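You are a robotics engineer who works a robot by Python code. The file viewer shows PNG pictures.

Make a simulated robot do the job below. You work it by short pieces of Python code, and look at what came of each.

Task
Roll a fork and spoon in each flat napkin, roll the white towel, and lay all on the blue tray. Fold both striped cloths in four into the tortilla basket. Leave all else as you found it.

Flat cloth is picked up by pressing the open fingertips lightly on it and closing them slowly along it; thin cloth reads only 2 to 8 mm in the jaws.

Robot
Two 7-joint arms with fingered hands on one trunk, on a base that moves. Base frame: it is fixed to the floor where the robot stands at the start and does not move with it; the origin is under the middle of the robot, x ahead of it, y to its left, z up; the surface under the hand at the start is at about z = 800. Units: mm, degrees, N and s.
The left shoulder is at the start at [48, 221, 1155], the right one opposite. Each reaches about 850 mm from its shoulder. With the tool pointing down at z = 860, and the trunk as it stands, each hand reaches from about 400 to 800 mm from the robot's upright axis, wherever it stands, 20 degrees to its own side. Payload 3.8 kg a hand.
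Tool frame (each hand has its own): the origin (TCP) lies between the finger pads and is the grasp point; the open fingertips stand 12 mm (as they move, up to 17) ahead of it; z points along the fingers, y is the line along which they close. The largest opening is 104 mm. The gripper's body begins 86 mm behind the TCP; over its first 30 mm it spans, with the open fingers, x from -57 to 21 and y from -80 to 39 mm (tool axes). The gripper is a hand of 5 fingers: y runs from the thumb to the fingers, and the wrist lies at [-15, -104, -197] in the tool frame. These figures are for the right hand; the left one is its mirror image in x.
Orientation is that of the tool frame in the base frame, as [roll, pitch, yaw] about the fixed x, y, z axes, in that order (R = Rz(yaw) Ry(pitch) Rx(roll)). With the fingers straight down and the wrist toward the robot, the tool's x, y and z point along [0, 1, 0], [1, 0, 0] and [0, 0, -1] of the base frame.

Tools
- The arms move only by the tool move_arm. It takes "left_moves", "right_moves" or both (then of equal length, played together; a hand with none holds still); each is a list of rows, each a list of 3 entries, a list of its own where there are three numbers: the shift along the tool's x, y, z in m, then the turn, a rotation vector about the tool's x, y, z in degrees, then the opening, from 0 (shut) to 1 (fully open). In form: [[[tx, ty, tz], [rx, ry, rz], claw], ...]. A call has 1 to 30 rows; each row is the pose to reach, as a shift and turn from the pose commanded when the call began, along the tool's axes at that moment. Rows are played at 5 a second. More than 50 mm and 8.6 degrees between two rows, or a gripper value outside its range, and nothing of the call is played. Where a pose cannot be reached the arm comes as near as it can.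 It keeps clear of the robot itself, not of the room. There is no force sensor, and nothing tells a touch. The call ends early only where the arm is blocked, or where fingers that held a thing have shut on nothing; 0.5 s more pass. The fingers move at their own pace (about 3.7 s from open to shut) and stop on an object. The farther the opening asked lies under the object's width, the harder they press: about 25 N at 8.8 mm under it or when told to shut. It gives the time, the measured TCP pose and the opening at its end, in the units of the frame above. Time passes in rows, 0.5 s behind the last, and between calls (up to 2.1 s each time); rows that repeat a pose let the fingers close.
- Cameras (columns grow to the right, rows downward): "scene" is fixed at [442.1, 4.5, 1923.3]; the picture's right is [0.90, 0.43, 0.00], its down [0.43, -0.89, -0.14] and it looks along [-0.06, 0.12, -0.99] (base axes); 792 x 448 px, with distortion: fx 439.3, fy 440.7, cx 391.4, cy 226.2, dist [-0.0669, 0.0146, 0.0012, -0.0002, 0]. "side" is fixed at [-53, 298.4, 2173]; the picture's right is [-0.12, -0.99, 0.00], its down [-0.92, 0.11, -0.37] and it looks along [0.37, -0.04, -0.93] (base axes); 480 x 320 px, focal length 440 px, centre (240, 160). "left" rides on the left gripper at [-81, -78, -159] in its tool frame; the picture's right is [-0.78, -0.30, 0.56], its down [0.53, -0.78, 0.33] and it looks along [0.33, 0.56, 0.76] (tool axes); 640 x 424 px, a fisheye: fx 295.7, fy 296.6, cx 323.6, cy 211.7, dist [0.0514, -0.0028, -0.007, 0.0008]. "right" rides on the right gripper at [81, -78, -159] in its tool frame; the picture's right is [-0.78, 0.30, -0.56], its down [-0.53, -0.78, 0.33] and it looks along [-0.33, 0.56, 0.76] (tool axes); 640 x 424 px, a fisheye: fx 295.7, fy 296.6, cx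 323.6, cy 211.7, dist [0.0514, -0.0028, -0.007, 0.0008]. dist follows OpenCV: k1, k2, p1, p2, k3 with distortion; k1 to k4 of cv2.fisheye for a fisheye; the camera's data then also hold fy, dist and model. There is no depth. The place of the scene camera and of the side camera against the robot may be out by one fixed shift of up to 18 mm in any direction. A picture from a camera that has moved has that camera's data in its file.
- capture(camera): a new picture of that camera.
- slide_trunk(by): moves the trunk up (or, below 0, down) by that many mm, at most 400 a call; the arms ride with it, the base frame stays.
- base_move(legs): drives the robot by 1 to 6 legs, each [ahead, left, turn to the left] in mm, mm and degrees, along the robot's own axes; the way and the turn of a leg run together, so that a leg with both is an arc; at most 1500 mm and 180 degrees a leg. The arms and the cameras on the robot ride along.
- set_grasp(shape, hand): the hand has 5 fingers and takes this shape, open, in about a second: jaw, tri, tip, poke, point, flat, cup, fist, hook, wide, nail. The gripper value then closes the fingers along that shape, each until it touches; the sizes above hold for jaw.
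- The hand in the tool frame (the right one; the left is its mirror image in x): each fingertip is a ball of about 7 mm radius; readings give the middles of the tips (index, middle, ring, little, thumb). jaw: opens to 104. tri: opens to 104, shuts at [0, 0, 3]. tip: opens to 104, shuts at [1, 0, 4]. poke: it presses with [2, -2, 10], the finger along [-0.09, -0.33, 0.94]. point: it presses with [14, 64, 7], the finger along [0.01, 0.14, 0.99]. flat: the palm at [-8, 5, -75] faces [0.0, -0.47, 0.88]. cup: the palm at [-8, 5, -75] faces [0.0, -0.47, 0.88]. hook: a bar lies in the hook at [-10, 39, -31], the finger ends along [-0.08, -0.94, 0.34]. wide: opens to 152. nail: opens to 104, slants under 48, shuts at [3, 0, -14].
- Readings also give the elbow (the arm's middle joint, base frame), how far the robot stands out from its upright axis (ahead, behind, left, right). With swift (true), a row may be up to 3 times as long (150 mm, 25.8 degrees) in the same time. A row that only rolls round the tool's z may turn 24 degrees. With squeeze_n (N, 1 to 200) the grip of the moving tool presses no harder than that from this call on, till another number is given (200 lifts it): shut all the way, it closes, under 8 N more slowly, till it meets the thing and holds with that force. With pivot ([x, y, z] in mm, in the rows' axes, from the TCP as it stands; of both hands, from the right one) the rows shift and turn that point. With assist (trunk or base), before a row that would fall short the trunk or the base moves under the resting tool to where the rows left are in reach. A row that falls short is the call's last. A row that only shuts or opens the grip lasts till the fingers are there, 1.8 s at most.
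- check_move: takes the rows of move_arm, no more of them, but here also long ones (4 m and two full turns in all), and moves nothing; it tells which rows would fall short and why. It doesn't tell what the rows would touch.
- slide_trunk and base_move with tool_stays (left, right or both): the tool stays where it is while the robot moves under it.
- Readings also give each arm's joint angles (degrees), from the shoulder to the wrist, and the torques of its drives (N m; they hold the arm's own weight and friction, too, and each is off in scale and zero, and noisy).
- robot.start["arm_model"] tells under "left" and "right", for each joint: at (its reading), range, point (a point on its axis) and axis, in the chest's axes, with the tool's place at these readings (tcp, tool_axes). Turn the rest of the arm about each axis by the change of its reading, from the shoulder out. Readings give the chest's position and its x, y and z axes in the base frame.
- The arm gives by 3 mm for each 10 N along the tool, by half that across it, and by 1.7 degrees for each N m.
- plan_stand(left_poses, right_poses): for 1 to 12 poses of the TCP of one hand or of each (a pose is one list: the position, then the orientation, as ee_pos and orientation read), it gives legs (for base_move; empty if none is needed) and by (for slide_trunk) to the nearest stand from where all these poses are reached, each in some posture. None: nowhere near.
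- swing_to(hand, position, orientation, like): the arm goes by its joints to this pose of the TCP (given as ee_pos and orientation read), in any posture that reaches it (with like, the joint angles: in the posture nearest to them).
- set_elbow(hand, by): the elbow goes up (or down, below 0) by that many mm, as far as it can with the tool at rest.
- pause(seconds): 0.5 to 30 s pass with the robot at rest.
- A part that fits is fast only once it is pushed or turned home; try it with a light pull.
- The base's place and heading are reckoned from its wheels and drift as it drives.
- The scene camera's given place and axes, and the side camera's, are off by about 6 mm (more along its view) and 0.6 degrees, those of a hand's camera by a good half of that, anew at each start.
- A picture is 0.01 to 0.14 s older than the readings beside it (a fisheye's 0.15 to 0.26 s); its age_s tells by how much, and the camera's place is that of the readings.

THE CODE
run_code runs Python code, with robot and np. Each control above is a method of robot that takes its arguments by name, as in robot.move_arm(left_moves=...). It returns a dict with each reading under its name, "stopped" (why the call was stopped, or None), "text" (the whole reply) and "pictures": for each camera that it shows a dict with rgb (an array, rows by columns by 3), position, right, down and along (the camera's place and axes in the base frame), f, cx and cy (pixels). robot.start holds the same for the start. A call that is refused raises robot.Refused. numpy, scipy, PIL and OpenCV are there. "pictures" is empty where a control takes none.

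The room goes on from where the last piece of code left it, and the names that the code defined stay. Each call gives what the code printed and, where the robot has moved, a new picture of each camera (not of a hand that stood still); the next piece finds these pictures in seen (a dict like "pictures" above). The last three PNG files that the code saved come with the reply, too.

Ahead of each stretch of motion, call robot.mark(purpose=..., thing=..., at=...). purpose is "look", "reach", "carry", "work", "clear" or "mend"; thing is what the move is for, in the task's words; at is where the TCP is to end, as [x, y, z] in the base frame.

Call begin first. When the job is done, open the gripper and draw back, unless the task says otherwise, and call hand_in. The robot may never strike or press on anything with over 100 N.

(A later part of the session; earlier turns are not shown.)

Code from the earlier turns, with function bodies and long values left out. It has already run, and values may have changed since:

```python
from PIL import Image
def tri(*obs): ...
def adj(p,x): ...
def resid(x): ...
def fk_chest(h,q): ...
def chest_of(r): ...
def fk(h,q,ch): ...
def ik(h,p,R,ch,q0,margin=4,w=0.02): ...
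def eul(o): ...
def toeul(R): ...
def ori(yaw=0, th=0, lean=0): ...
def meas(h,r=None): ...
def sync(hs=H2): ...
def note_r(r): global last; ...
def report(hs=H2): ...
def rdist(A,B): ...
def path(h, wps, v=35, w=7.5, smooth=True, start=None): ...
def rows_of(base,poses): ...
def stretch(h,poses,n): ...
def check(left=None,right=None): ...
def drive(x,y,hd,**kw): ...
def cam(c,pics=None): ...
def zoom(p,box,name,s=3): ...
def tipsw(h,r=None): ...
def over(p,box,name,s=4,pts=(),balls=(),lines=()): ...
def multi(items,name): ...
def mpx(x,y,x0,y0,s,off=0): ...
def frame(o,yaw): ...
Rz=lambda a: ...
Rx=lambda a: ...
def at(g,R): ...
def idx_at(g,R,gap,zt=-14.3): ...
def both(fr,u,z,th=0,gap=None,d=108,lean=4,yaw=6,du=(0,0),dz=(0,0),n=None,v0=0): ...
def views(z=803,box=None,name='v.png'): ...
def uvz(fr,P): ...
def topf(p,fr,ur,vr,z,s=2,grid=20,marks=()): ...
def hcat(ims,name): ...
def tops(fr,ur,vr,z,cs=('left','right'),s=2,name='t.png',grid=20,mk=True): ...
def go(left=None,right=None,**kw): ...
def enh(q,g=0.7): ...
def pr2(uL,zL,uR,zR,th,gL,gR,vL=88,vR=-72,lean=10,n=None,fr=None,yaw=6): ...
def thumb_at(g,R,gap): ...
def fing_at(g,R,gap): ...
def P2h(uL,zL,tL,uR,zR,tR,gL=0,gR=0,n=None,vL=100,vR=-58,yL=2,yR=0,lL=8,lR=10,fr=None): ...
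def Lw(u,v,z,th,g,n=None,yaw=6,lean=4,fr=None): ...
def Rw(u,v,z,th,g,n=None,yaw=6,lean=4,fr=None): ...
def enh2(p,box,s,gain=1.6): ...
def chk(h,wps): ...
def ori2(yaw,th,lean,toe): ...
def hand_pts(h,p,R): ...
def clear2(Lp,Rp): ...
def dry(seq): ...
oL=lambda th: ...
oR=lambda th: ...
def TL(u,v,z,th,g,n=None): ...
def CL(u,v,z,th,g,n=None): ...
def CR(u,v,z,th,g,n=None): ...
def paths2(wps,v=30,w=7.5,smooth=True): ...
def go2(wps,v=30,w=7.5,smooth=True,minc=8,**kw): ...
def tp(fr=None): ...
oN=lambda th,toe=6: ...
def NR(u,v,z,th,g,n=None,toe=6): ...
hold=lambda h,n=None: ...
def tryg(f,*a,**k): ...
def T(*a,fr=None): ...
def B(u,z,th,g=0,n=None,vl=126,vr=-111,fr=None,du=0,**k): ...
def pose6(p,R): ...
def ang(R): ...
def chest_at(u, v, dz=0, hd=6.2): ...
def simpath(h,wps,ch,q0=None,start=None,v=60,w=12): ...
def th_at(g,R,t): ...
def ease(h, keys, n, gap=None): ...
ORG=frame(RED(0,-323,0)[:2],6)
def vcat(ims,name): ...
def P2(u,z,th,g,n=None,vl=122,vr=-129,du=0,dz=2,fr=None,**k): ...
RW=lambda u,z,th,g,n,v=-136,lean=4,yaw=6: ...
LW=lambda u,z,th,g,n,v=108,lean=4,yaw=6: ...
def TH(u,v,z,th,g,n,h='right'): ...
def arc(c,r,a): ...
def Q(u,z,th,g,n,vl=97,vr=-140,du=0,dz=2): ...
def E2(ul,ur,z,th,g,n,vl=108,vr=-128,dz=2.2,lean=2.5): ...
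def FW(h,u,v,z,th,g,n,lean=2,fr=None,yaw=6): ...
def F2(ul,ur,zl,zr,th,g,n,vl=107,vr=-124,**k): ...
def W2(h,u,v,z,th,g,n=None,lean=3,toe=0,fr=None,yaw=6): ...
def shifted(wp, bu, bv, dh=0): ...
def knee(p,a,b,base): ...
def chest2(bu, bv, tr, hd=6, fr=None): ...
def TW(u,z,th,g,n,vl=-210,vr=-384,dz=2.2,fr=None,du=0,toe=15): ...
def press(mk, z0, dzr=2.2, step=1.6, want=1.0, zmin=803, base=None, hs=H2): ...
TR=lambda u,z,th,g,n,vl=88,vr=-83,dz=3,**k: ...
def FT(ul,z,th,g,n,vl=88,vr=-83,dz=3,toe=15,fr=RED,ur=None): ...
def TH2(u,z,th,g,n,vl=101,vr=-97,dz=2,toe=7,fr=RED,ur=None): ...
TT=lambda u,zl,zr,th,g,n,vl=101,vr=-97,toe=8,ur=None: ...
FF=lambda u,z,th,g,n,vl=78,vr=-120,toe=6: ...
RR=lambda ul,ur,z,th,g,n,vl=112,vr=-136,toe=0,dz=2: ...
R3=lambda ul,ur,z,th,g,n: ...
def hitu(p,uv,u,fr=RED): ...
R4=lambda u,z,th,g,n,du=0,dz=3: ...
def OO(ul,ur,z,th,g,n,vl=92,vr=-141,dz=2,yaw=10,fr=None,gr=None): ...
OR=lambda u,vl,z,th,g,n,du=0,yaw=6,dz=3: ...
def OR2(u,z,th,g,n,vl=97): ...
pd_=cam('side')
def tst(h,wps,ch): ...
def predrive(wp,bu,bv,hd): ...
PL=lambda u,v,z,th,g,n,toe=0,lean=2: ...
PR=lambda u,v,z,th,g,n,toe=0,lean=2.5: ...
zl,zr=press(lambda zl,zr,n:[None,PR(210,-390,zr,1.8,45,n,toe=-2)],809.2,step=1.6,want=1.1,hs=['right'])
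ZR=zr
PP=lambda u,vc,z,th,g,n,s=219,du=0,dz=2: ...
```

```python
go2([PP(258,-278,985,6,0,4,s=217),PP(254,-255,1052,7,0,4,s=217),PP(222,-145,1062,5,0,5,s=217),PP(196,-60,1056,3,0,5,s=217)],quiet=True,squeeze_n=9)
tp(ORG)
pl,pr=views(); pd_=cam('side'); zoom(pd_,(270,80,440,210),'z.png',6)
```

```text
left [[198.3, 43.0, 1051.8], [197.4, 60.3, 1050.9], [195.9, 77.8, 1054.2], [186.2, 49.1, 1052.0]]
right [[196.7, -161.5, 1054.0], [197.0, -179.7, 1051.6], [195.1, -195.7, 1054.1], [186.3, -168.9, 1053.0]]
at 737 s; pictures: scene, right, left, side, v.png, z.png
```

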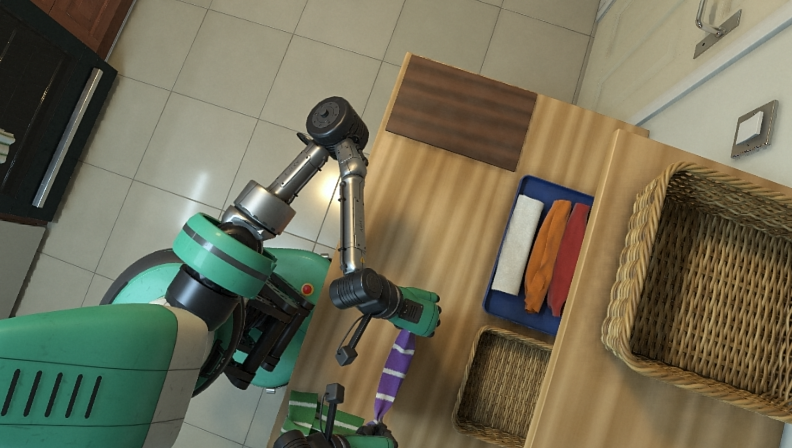

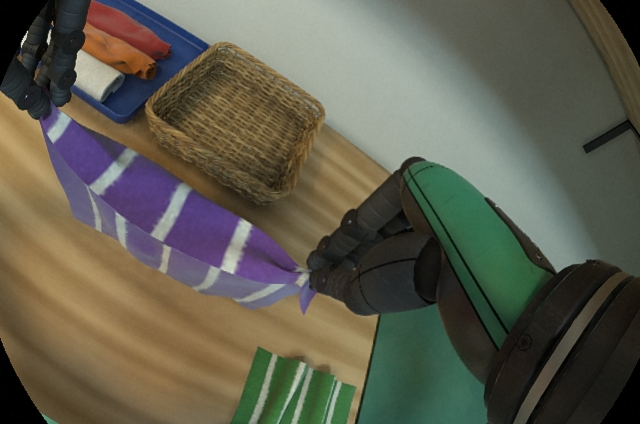

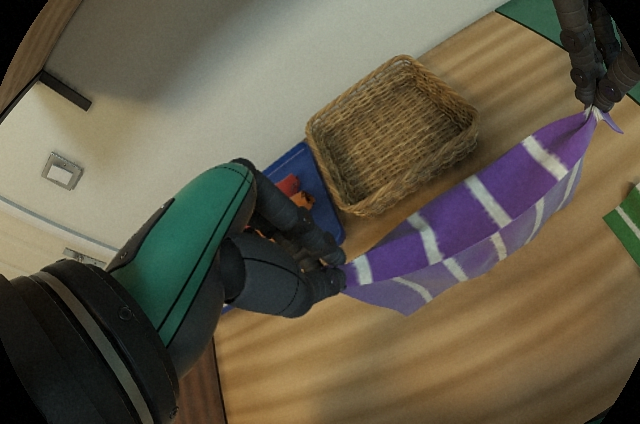

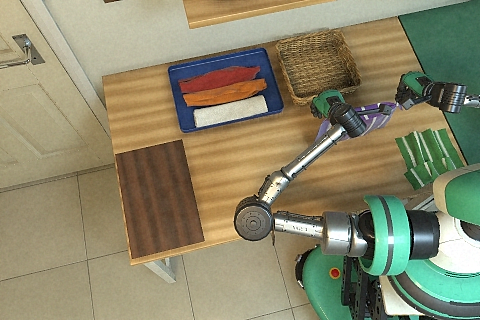

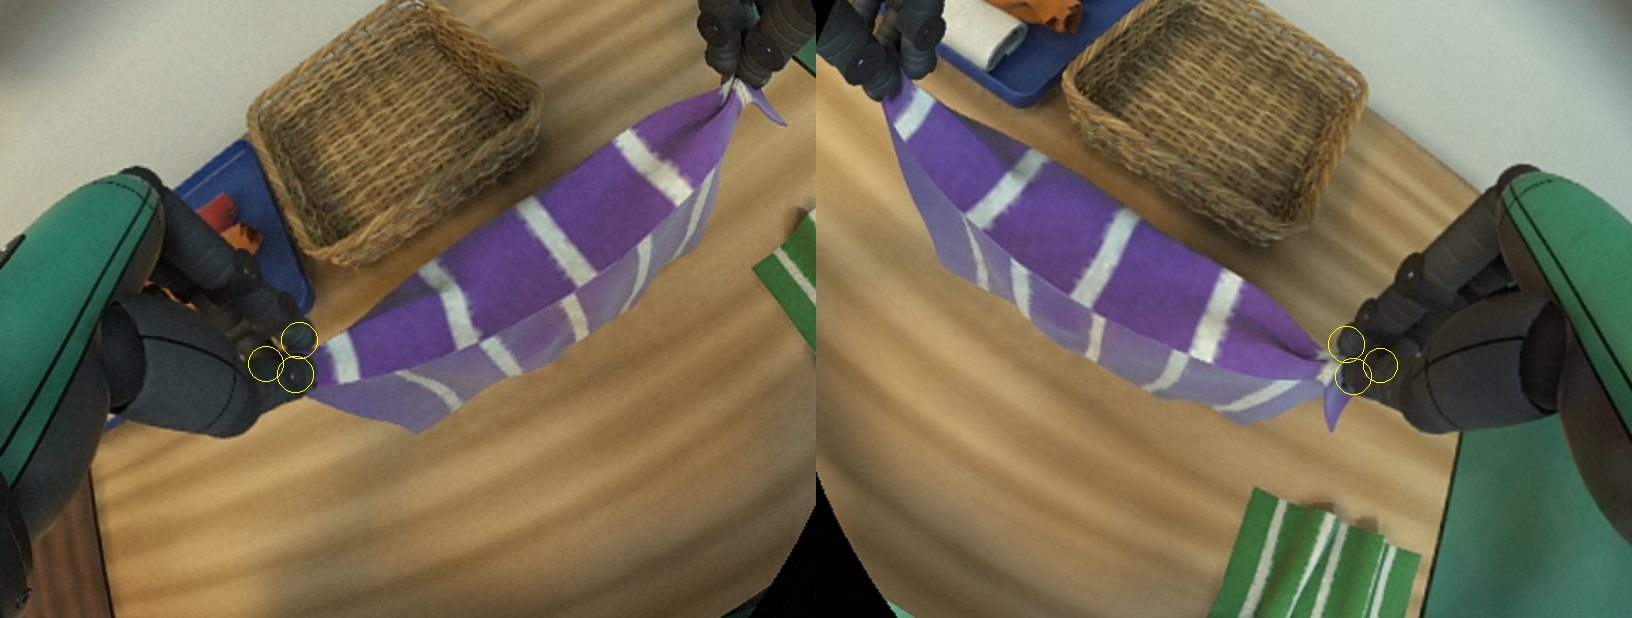

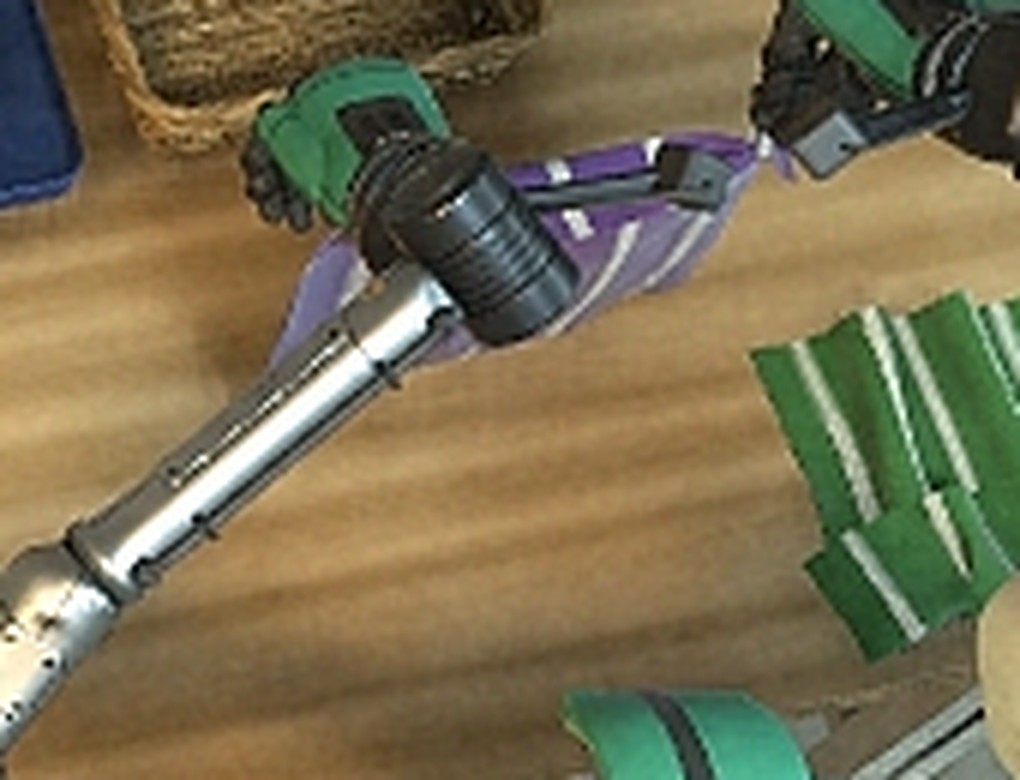

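```python
import inspect
pl=cam('left'); pr=cam('right'); ps=cam('scene'); pd=cam('side')
over(pl,(0,0,640,424),'l.png',2,balls=tipsw('left')[[0,1,4]])
over(pr,(0,0,640,424),'r.png',2,balls=tipsw('right')[[0,1,4]])
a=Image.fromarray(ps['rgb']).resize((1584,896),Image.LANCZOS); a.save('s.png')
tp(ORG); report()
```

```text
left [[198.3, 43.0, 1051.8], [197.4, 60.3, 1050.9], [195.9, 77.8, 1054.2], [186.2, 49.1, 1052.0]]
right [[196.7, -161.5, 1054.0], [197.0, -179.7, 1051.6], [195.1, -195.7, 1054.1], [186.3, -168.9, 1053.0]]
left t 736.5 pos [ 506.2  -61.4 1055.9] err [-0.4  1.1 -0.1] rot err [-0.2 -0.  -0.1] gap 0.0 
   q [83.0, 87.0, -42.8, 136.8, 76.8, -89.9, 60.2] elb [219.0, 203.0, 1121.2] 
   tq [7.42, 2.31, 5.92, -2.38, -0.73, 0.32, 0.0] 
   tips [[-6.4, 2.5, 4.5], [10.9, 1.2, 4.7], [28.2, -0.4, 0.6], [43.2, 2.6, -13.1], [-0.6, -9.7, 3.4]]
right t 736.5 pos [ 528.7 -277.8 1057. ] err [-0.6  0.5 -1. ] rot err [-0.1  0.1  0.2] gap 0.0 
   q [106.7, 18.3, -72.9, 107.2, 63.1, -93.4, 72.4] elb [353.8, -620.0, 1151.1] 
   tq [10.09, 1.3, 9.98, -1.91, -0.79, -0.04, 0.0] 
   tips [[6.3, 1.0, 3.3], [-12.0, 1.4, 5.0], [-27.9, -0.1, 1.7], [-41.7, 1.0, -11.8], [-1.3, -9.3, 3.5]]
at 737 s; pictures: l.png, r.png, s.png
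```

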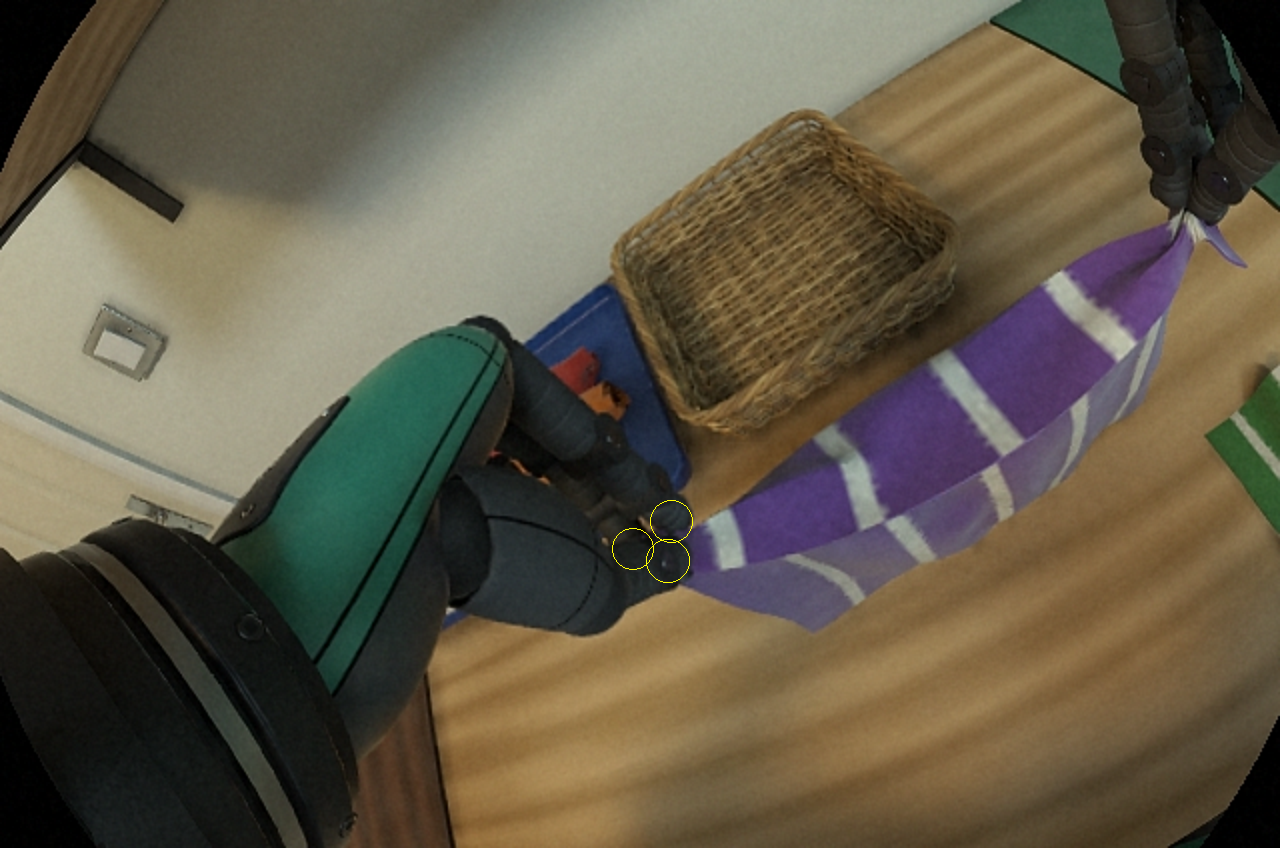

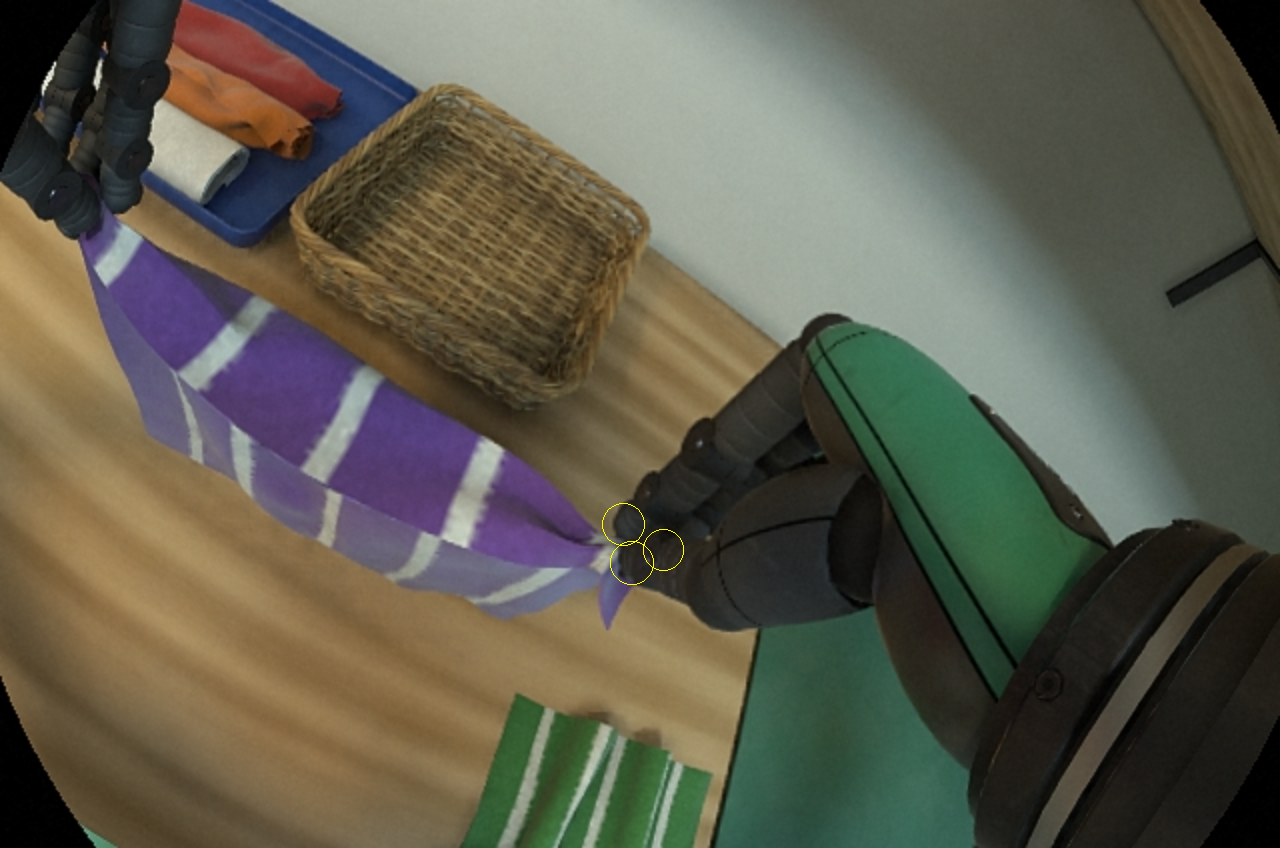

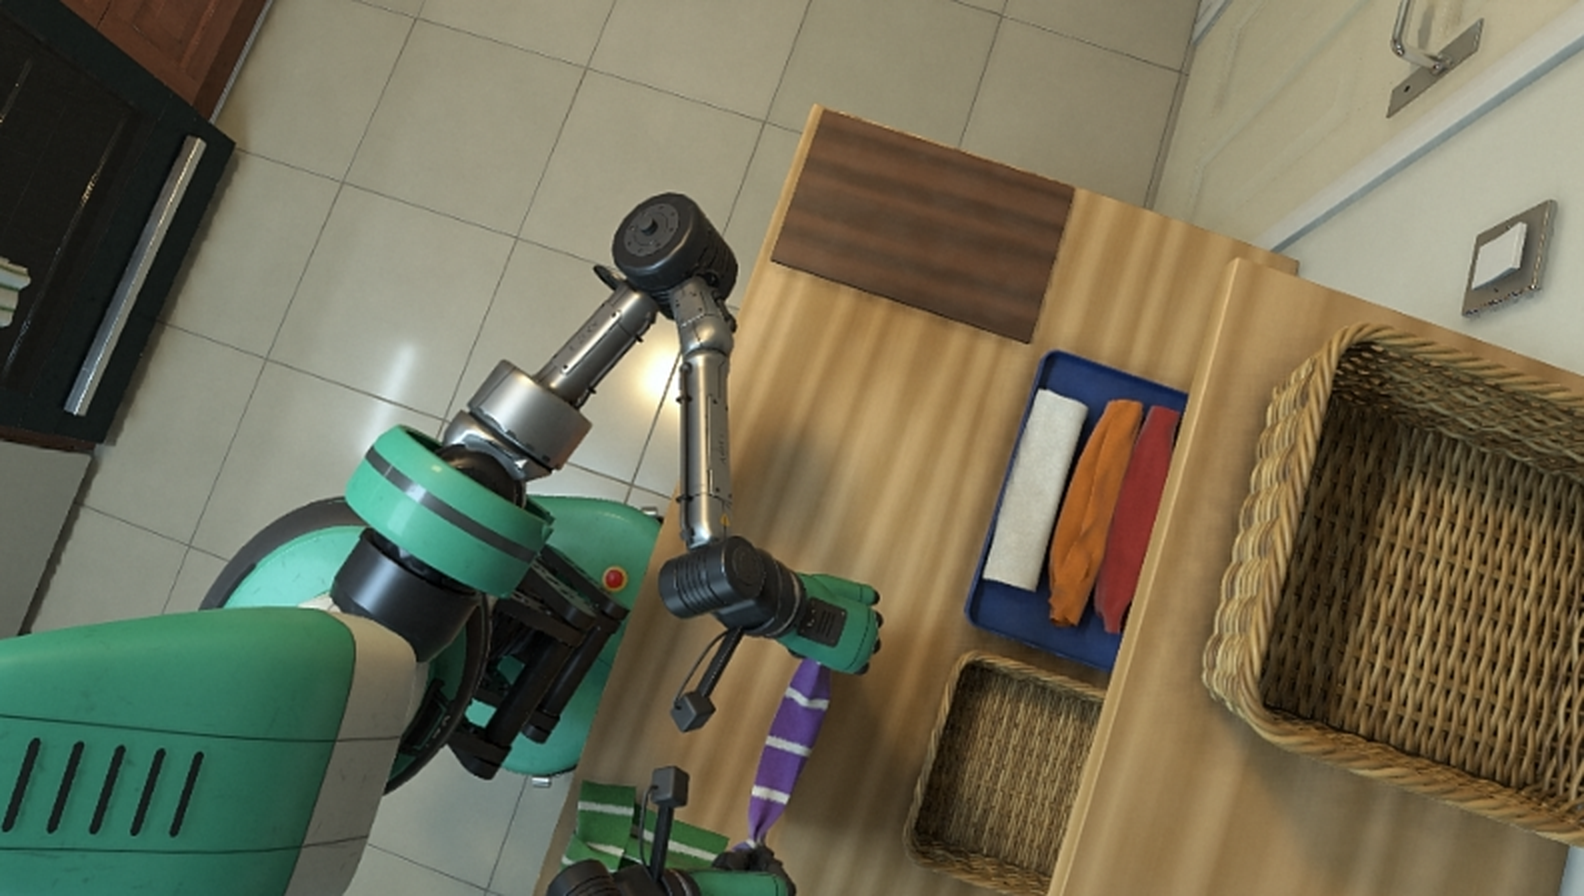

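```python
prs=[((813,630),(148,432)),((860,602),(198,463)),((932,560),(248,493)),((1005,520),(325,545)),((1055,485),(392,577)),((1118,420),(475,603)),((1146,392),(505,618)),
((868,528),(192,385)),((1012,450),(315,476)),((1125,355),(455,545)),((825,432),(262,300)),((942,355),(372,370)),((1055,276),(492,440)),((1246,266),(608,628))]
for a,b in prs:
    print(a,b,T((pl,(a[0]/2-.5,a[1]/2-.5)),(pr,(b[0]/2-.5,b[1]/2-.5)),fr=ORG))
hcat([enh2(pl,(330,90,640,330),3),enh2(pr,(30,90,340,330),3)],'e.png')
```

```text
(813, 630) (148, 432) (array([202.4,  74.6, 806.8]), array([0.2, 0.2]))
(860, 602) (198, 463) (array([210.5,  40.5, 779.9]), array([0.1, 0.1]))
(932, 560) (248, 493) (array([190.7, -20.5, 868.1]), array([0.7, 0.7]))
(1005, 520) (325, 545) (array([195.6, -71.7, 834.7]), array([0.3, 0.3]))
(1055, 485) (392, 577) (array([ 209.6, -121.6,  783.2]), array([1.1, 1.1]))
(1118, 420) (475, 603) (array([ 216.3, -181. ,  802.2]), array([0.7, 0.7]))
(1146, 392) (505, 618) (array([ 210.5, -197.6,  831.2]), array([1.2, 1.2]))
(868, 528) (192, 385) (array([ 181.2,   -7.7, 1002.1]), array([0.7, 0.7]))
(1012, 450) (315, 476) (array([ 175.7,  -65.7, 1006.9]), array([0.8, 0.8]))
(1125, 355) (455, 545) (array([ 179.9, -121.3, 1006.3]), array([0.3, 0.3]))
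(825, 432) (262, 300) (array([ 219.1,  -12. , 1013.9]), array([1.4, 1.4]))
(942, 355) (372, 370) (array([ 216. ,  -63.6, 1019.8]), array([1.4, 1.4]))
(1055, 276) (492, 440) (array([ 213.3, -114. , 1025.8]), array([1.6, 1.6]))
(1246, 266) (608, 628) (array([ 178.6, -191.2, 1003.2]), array([0.4, 0.4]))
at 737 s; pictures: e.png
```

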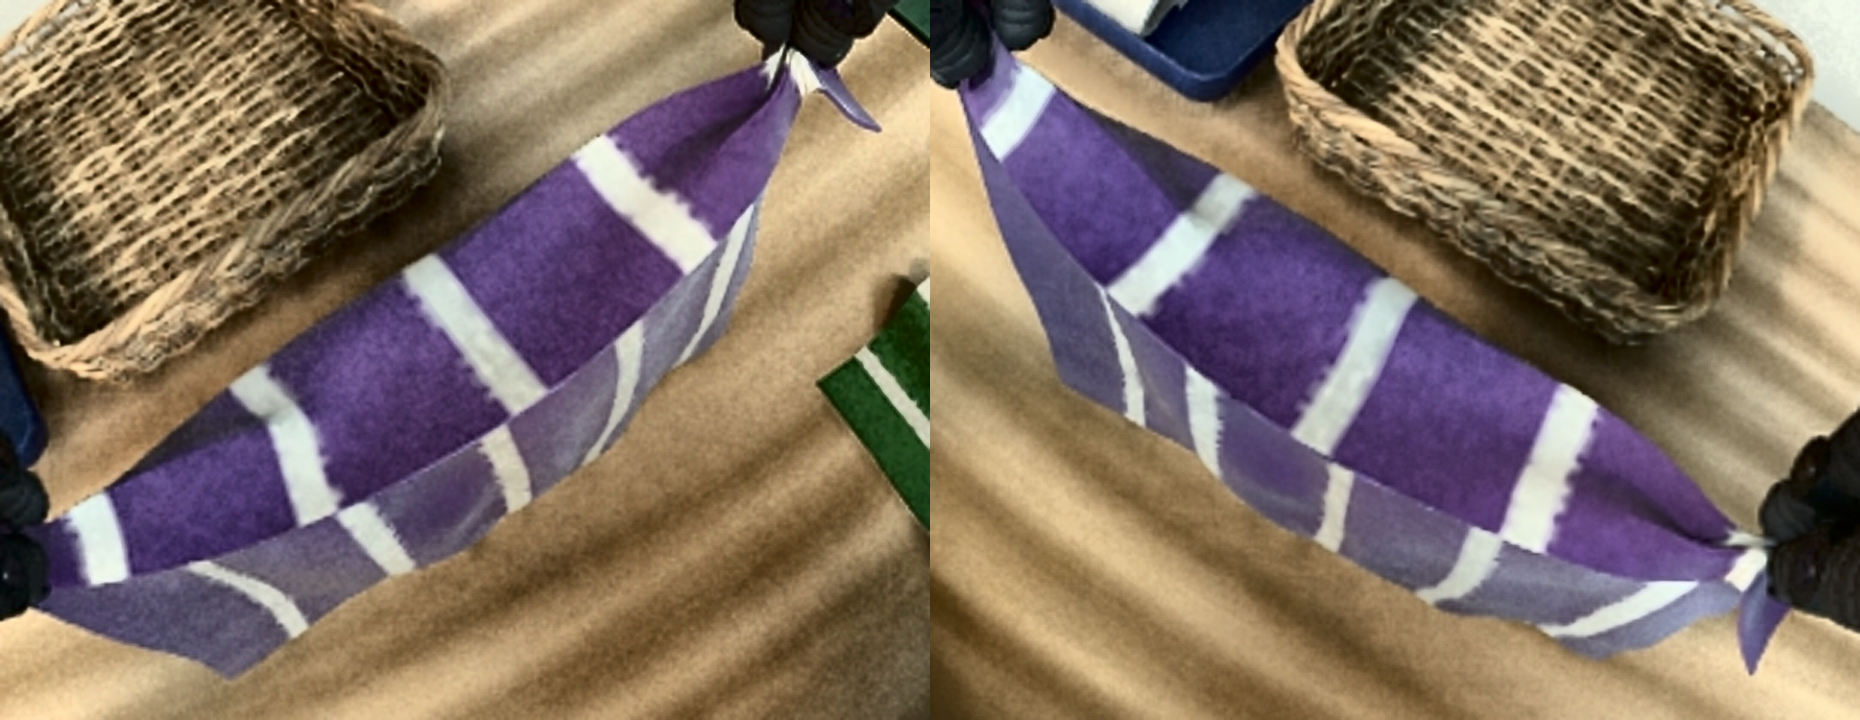

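```python
robot.mark(purpose='work',thing='purple striped cloth',at=list(map(float,ORG(325,48,925))))
go2([PP(212,-60,1040,3,0,2,s=216),PP(325,-60,925,3,0,9,s=216)],squeeze_n=9)
pl,pr=views()
tops(ORG,(150,400),(-230,110),802,s=2.4)
```

```text
left t 739.3 pos [635.  -48.9 924.1] err [ 0.   0.6 -0.9] rot err [-0.1  0.1 -0.1] gap 0.0 
   q [69.0, 74.0, -54.4, 115.9, 54.2, -72.0, 54.9] elb [274.0, 179.0, 1072.3] 
   tq [10.65, 5.32, 7.63, 0.44, -0.7, 0.41, 0.0] 
   tips [[-6.4, 2.5, 4.5], [10.9, 1.2, 4.7], [28.2, -0.4, 0.6], [43.2, 2.6, -13.1], [-0.6, -9.7, 3.4]]
right t 739.3 pos [ 657.3 -264.2  926.4] err [-0.2  0.1 -0.6] rot err [-0.1  0.3  0.2] gap 0.0 
   q [96.5, 9.4, -84.0, 80.1, 52.0, -72.0, 62.3] elb [369.0, -575.0, 1094.0] 
   tq [12.44, 0.05, 9.87, -0.82, -0.76, 0.07, 0.04] 
   tips [[6.3, 1.0, 3.3], [-12.0, 1.4, 5.0], [-27.9, -0.1, 1.7], [-41.7, 1.0, -11.8], [-1.3, -9.3, 3.5]]
at 739 s; pictures: scene, right, left, side, v.png, t.png
```

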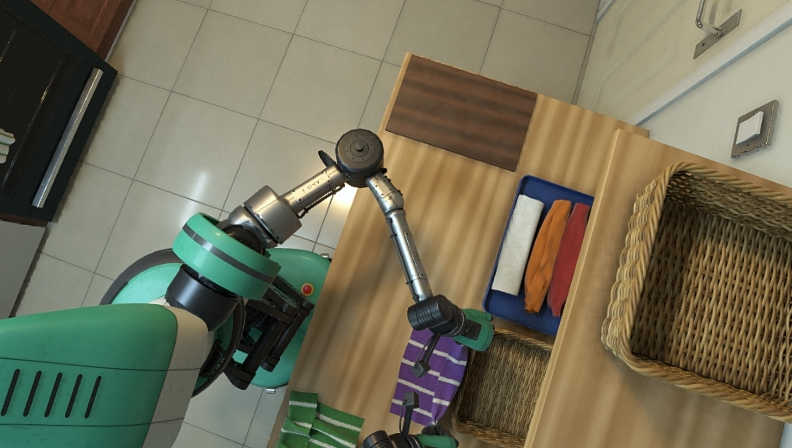

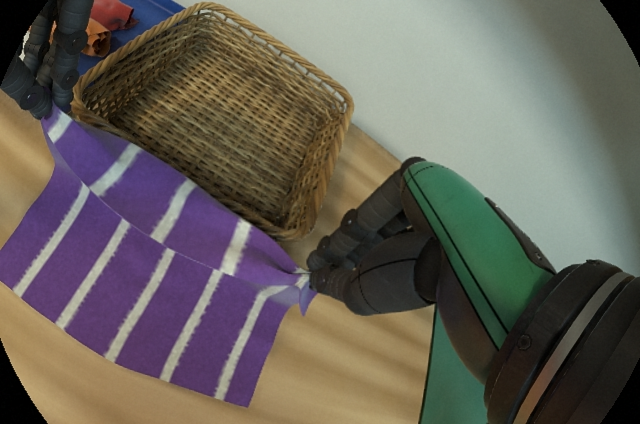

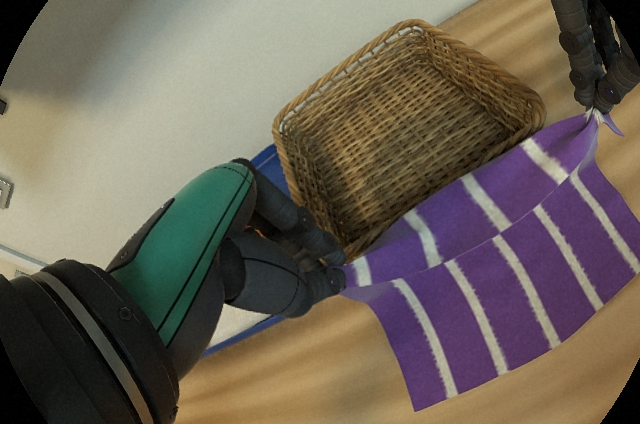

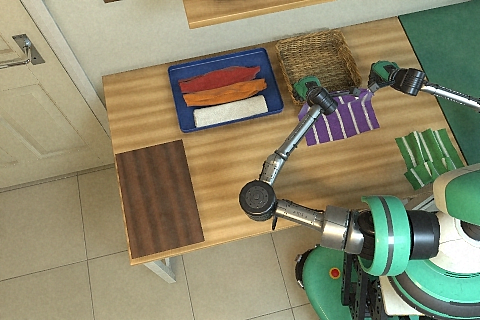

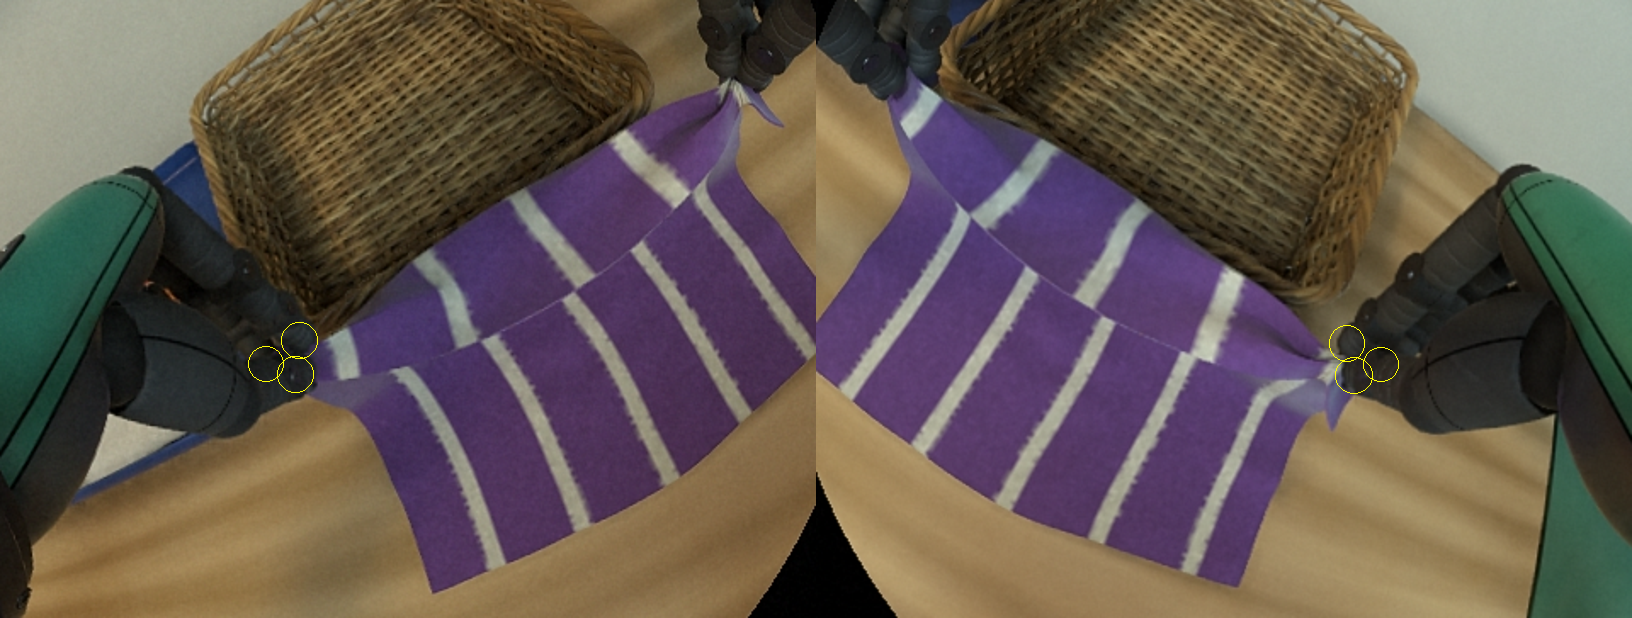

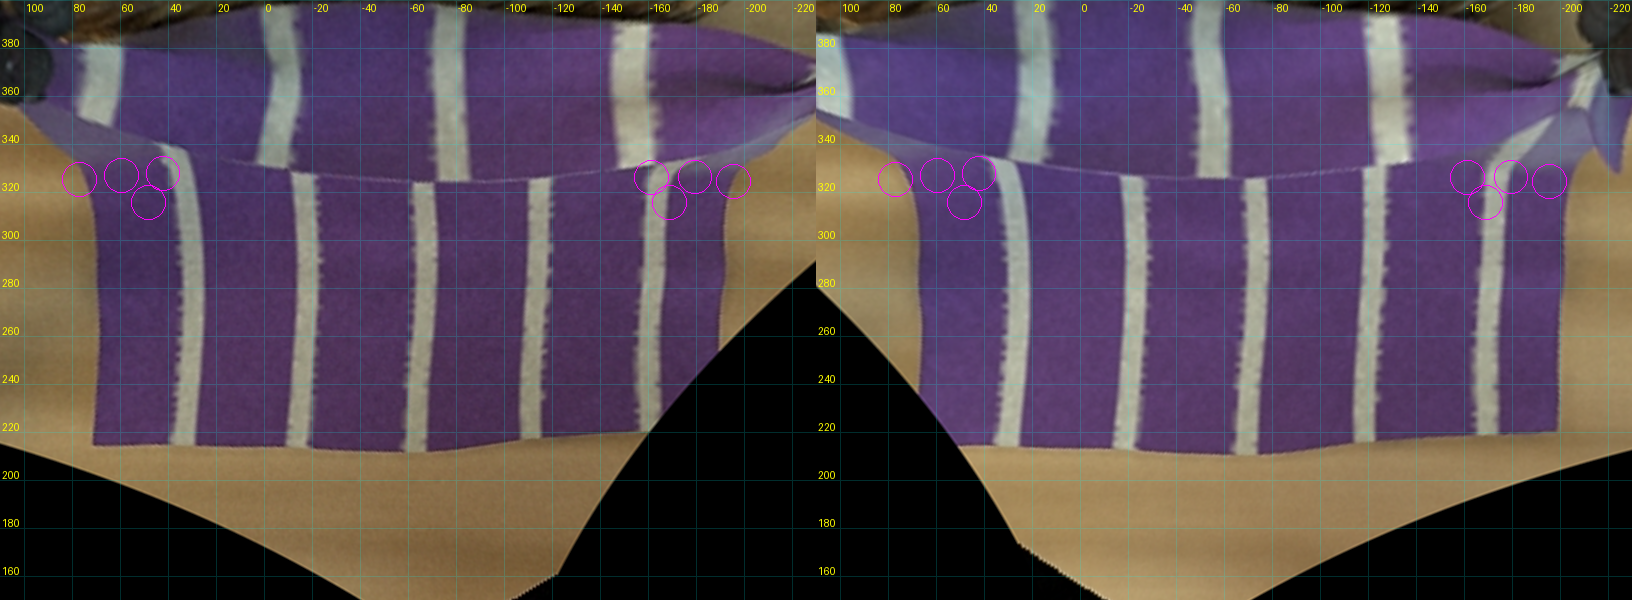

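```python
robot.mark(purpose='work',thing='purple striped cloth',at=list(map(float,ORG(234,48,858))))
go2([PP(300,-60,905,3,0,2,s=216,du=-1),PP(262,-60,875,3,0,3,s=216,du=-2),PP(236,-60,858,3,0,3,s=216,du=-2)],squeeze_n=9)
pl,pr=views()
tops(ORG,(150,400),(-230,110),802,s=2.4)
```

```text
left t 741.5 pos [544.  -58.9 857.5] err [-0.5  0.1 -0.5] rot err [-0.1 -0.1 -0.1] gap 0.0 
   q [57.5, 87.3, -59.5, 134.6, 42.6, -63.7, 72.0] elb [218.0, 202.9, 1096.1] 
   tq [7.61, 5.65, 6.66, 0.33, -0.59, 0.09, -0.04] 
   tips [[-6.4, 2.5, 4.5], [10.9, 1.2, 4.7], [28.2, -0.4, 0.6], [43.2, 2.6, -13.1], [-0.6, -9.7, 3.4]]
right t 741.5 pos [ 570.  -273.4  859.4] err [-1.   0.  -0.6] rot err [-0.1  0.1  0.1] gap 0.0 
   q [90.0, 18.3, -89.6, 102.3, 41.7, -75.7, 77.2] elb [351.8, -618.0, 1059.9] 
   tq [10.95, -1.83, 10.63, -0.56, -0.7, -0.14, 0.0] 
   tips [[6.3, 1.0, 3.3], [-12.0, 1.4, 5.0], [-27.9, -0.1, 1.7], [-41.7, 1.0, -11.8], [-1.3, -9.3, 3.5]]
at 742 s; pictures: scene, right, left, side, v.png, t.png
```

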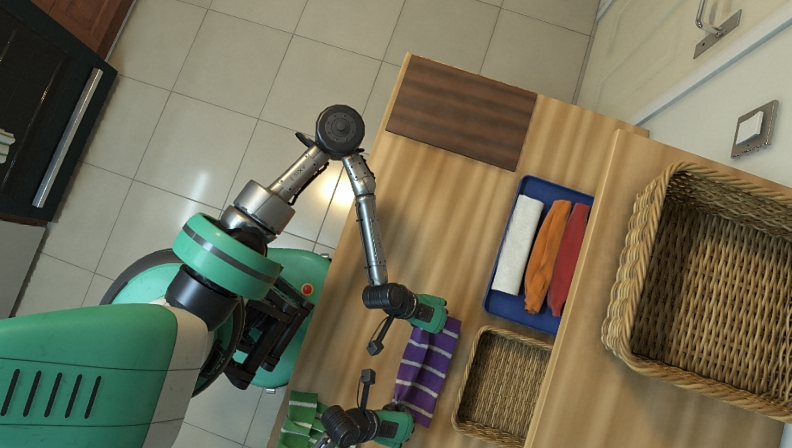

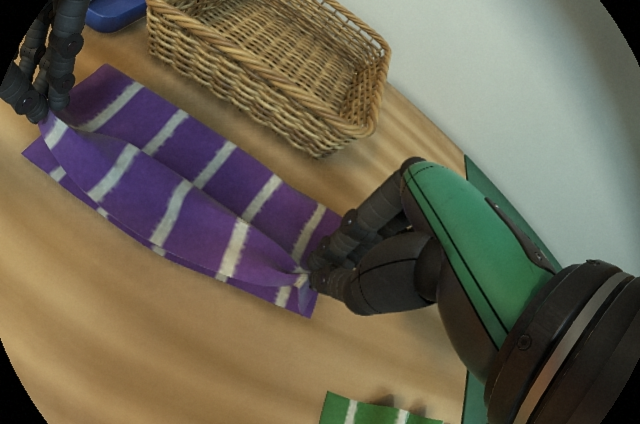

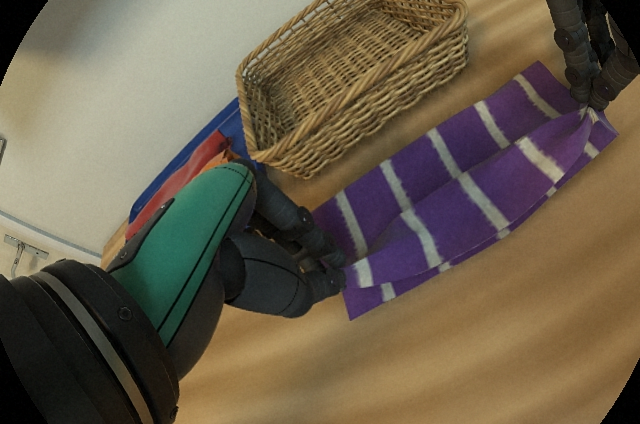

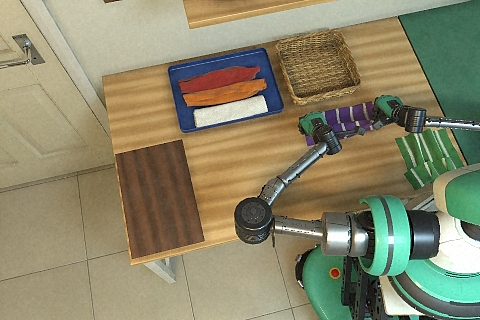

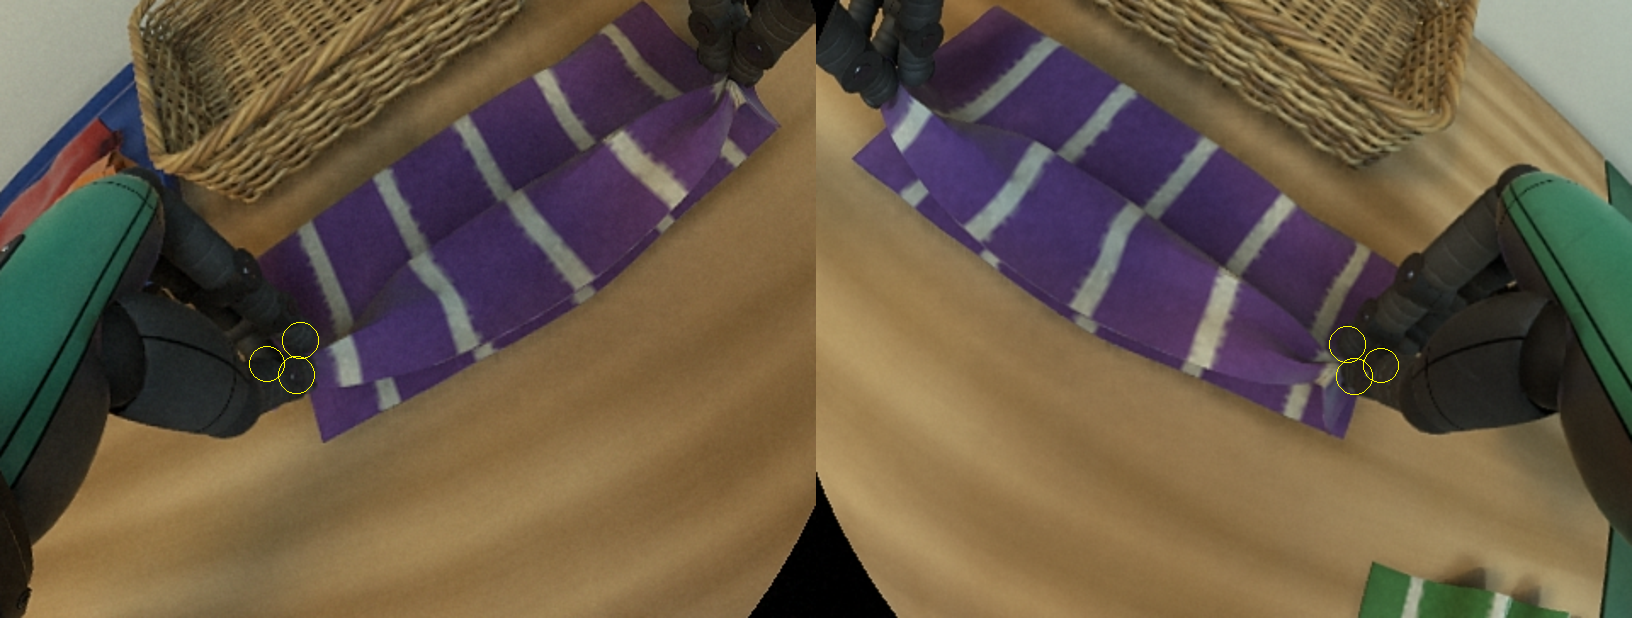

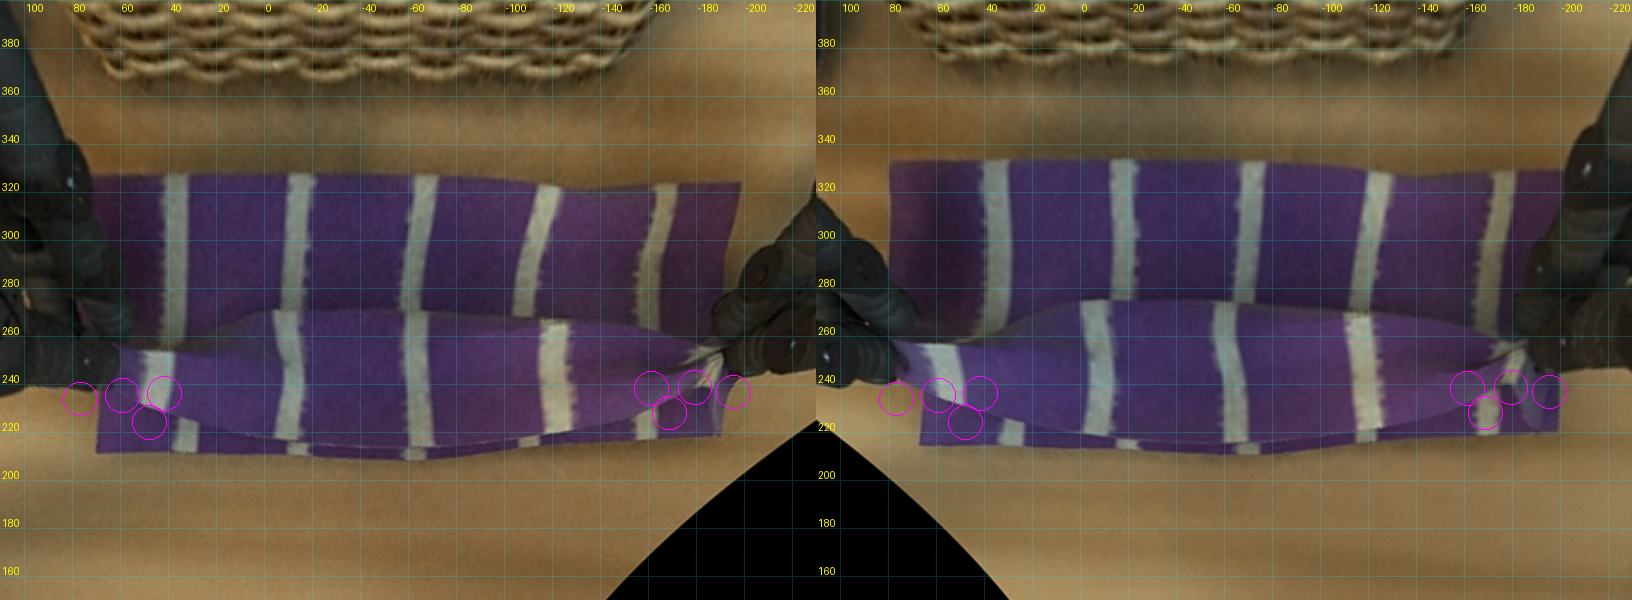

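```python
robot.mark(purpose='work',thing='purple striped cloth',at=list(map(float,ORG(242,48,811))))
go2([PP(237,-60,838,2.5,0,2,s=216,du=-2),PP(246,-60,815,2,0,3,s=216,du=-4),PP(246,-60,811.2,2,0,1,s=216,du=-4,dz=2.2),PP(246,-60,811,2,48,7,s=216,du=-4,dz=2.2),PP(246,-60,811,2,48,1,s=216,du=-4,dz=2.2)],squeeze_n=9)
pl,pr=views()
tops(ORG,(150,400),(-230,110),802,s=2.4); tp(ORG)
```

```text
left t 747.4 pos [551.4 -58.2 812.6] err [-1.  -0.   1.6] rot err [-0.2  0.2 -0.1] gap 47.1 
   q [53.7, 83.3, -62.2, 129.6, 37.3, -60.6, 73.1] elb [230.0, 198.0, 1077.0] 
   tq [7.22, 6.78, 5.48, 0.74, -0.56, -0.03, -0.03] 
   tips [[-6.1, 28.6, 3.7], [11.5, 29.2, 4.4], [28.4, 27.6, 1.3], [43.0, 30.2, -12.0], [-0.2, -31.8, 2.8]]
right t 747.4 pos [ 581.9 -271.7  814.1] err [-1.1  0.5  0.9] rot err [-0.2 -0.2  0.1] gap 49.4 
   q [86.9, 16.4, -92.7, 96.5, 38.8, -70.8, 77.2] elb [352.0, -608.9, 1042.1] 
   tq [10.09, -1.54, 8.7, -0.22, -0.68, -0.21, -0.03] 
   tips [[5.9, 30.7, 4.0], [-10.5, 31.4, 3.4], [-28.1, 31.6, 1.1], [-43.1, 31.9, -12.0], [-0.3, -34.1, 3.8]]
left [[269.6, 41.3, 810.0], [270.5, 58.8, 808.7], [269.2, 75.9, 811.1], [209.3, 48.4, 808.8]]
right [[279.9, -161.8, 811.5], [280.4, -178.3, 811.5], [280.2, -195.9, 813.1], [215.1, -167.0, 809.0]]
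at 748 s; pictures: scene, right, left, side, v.png, t.png
```

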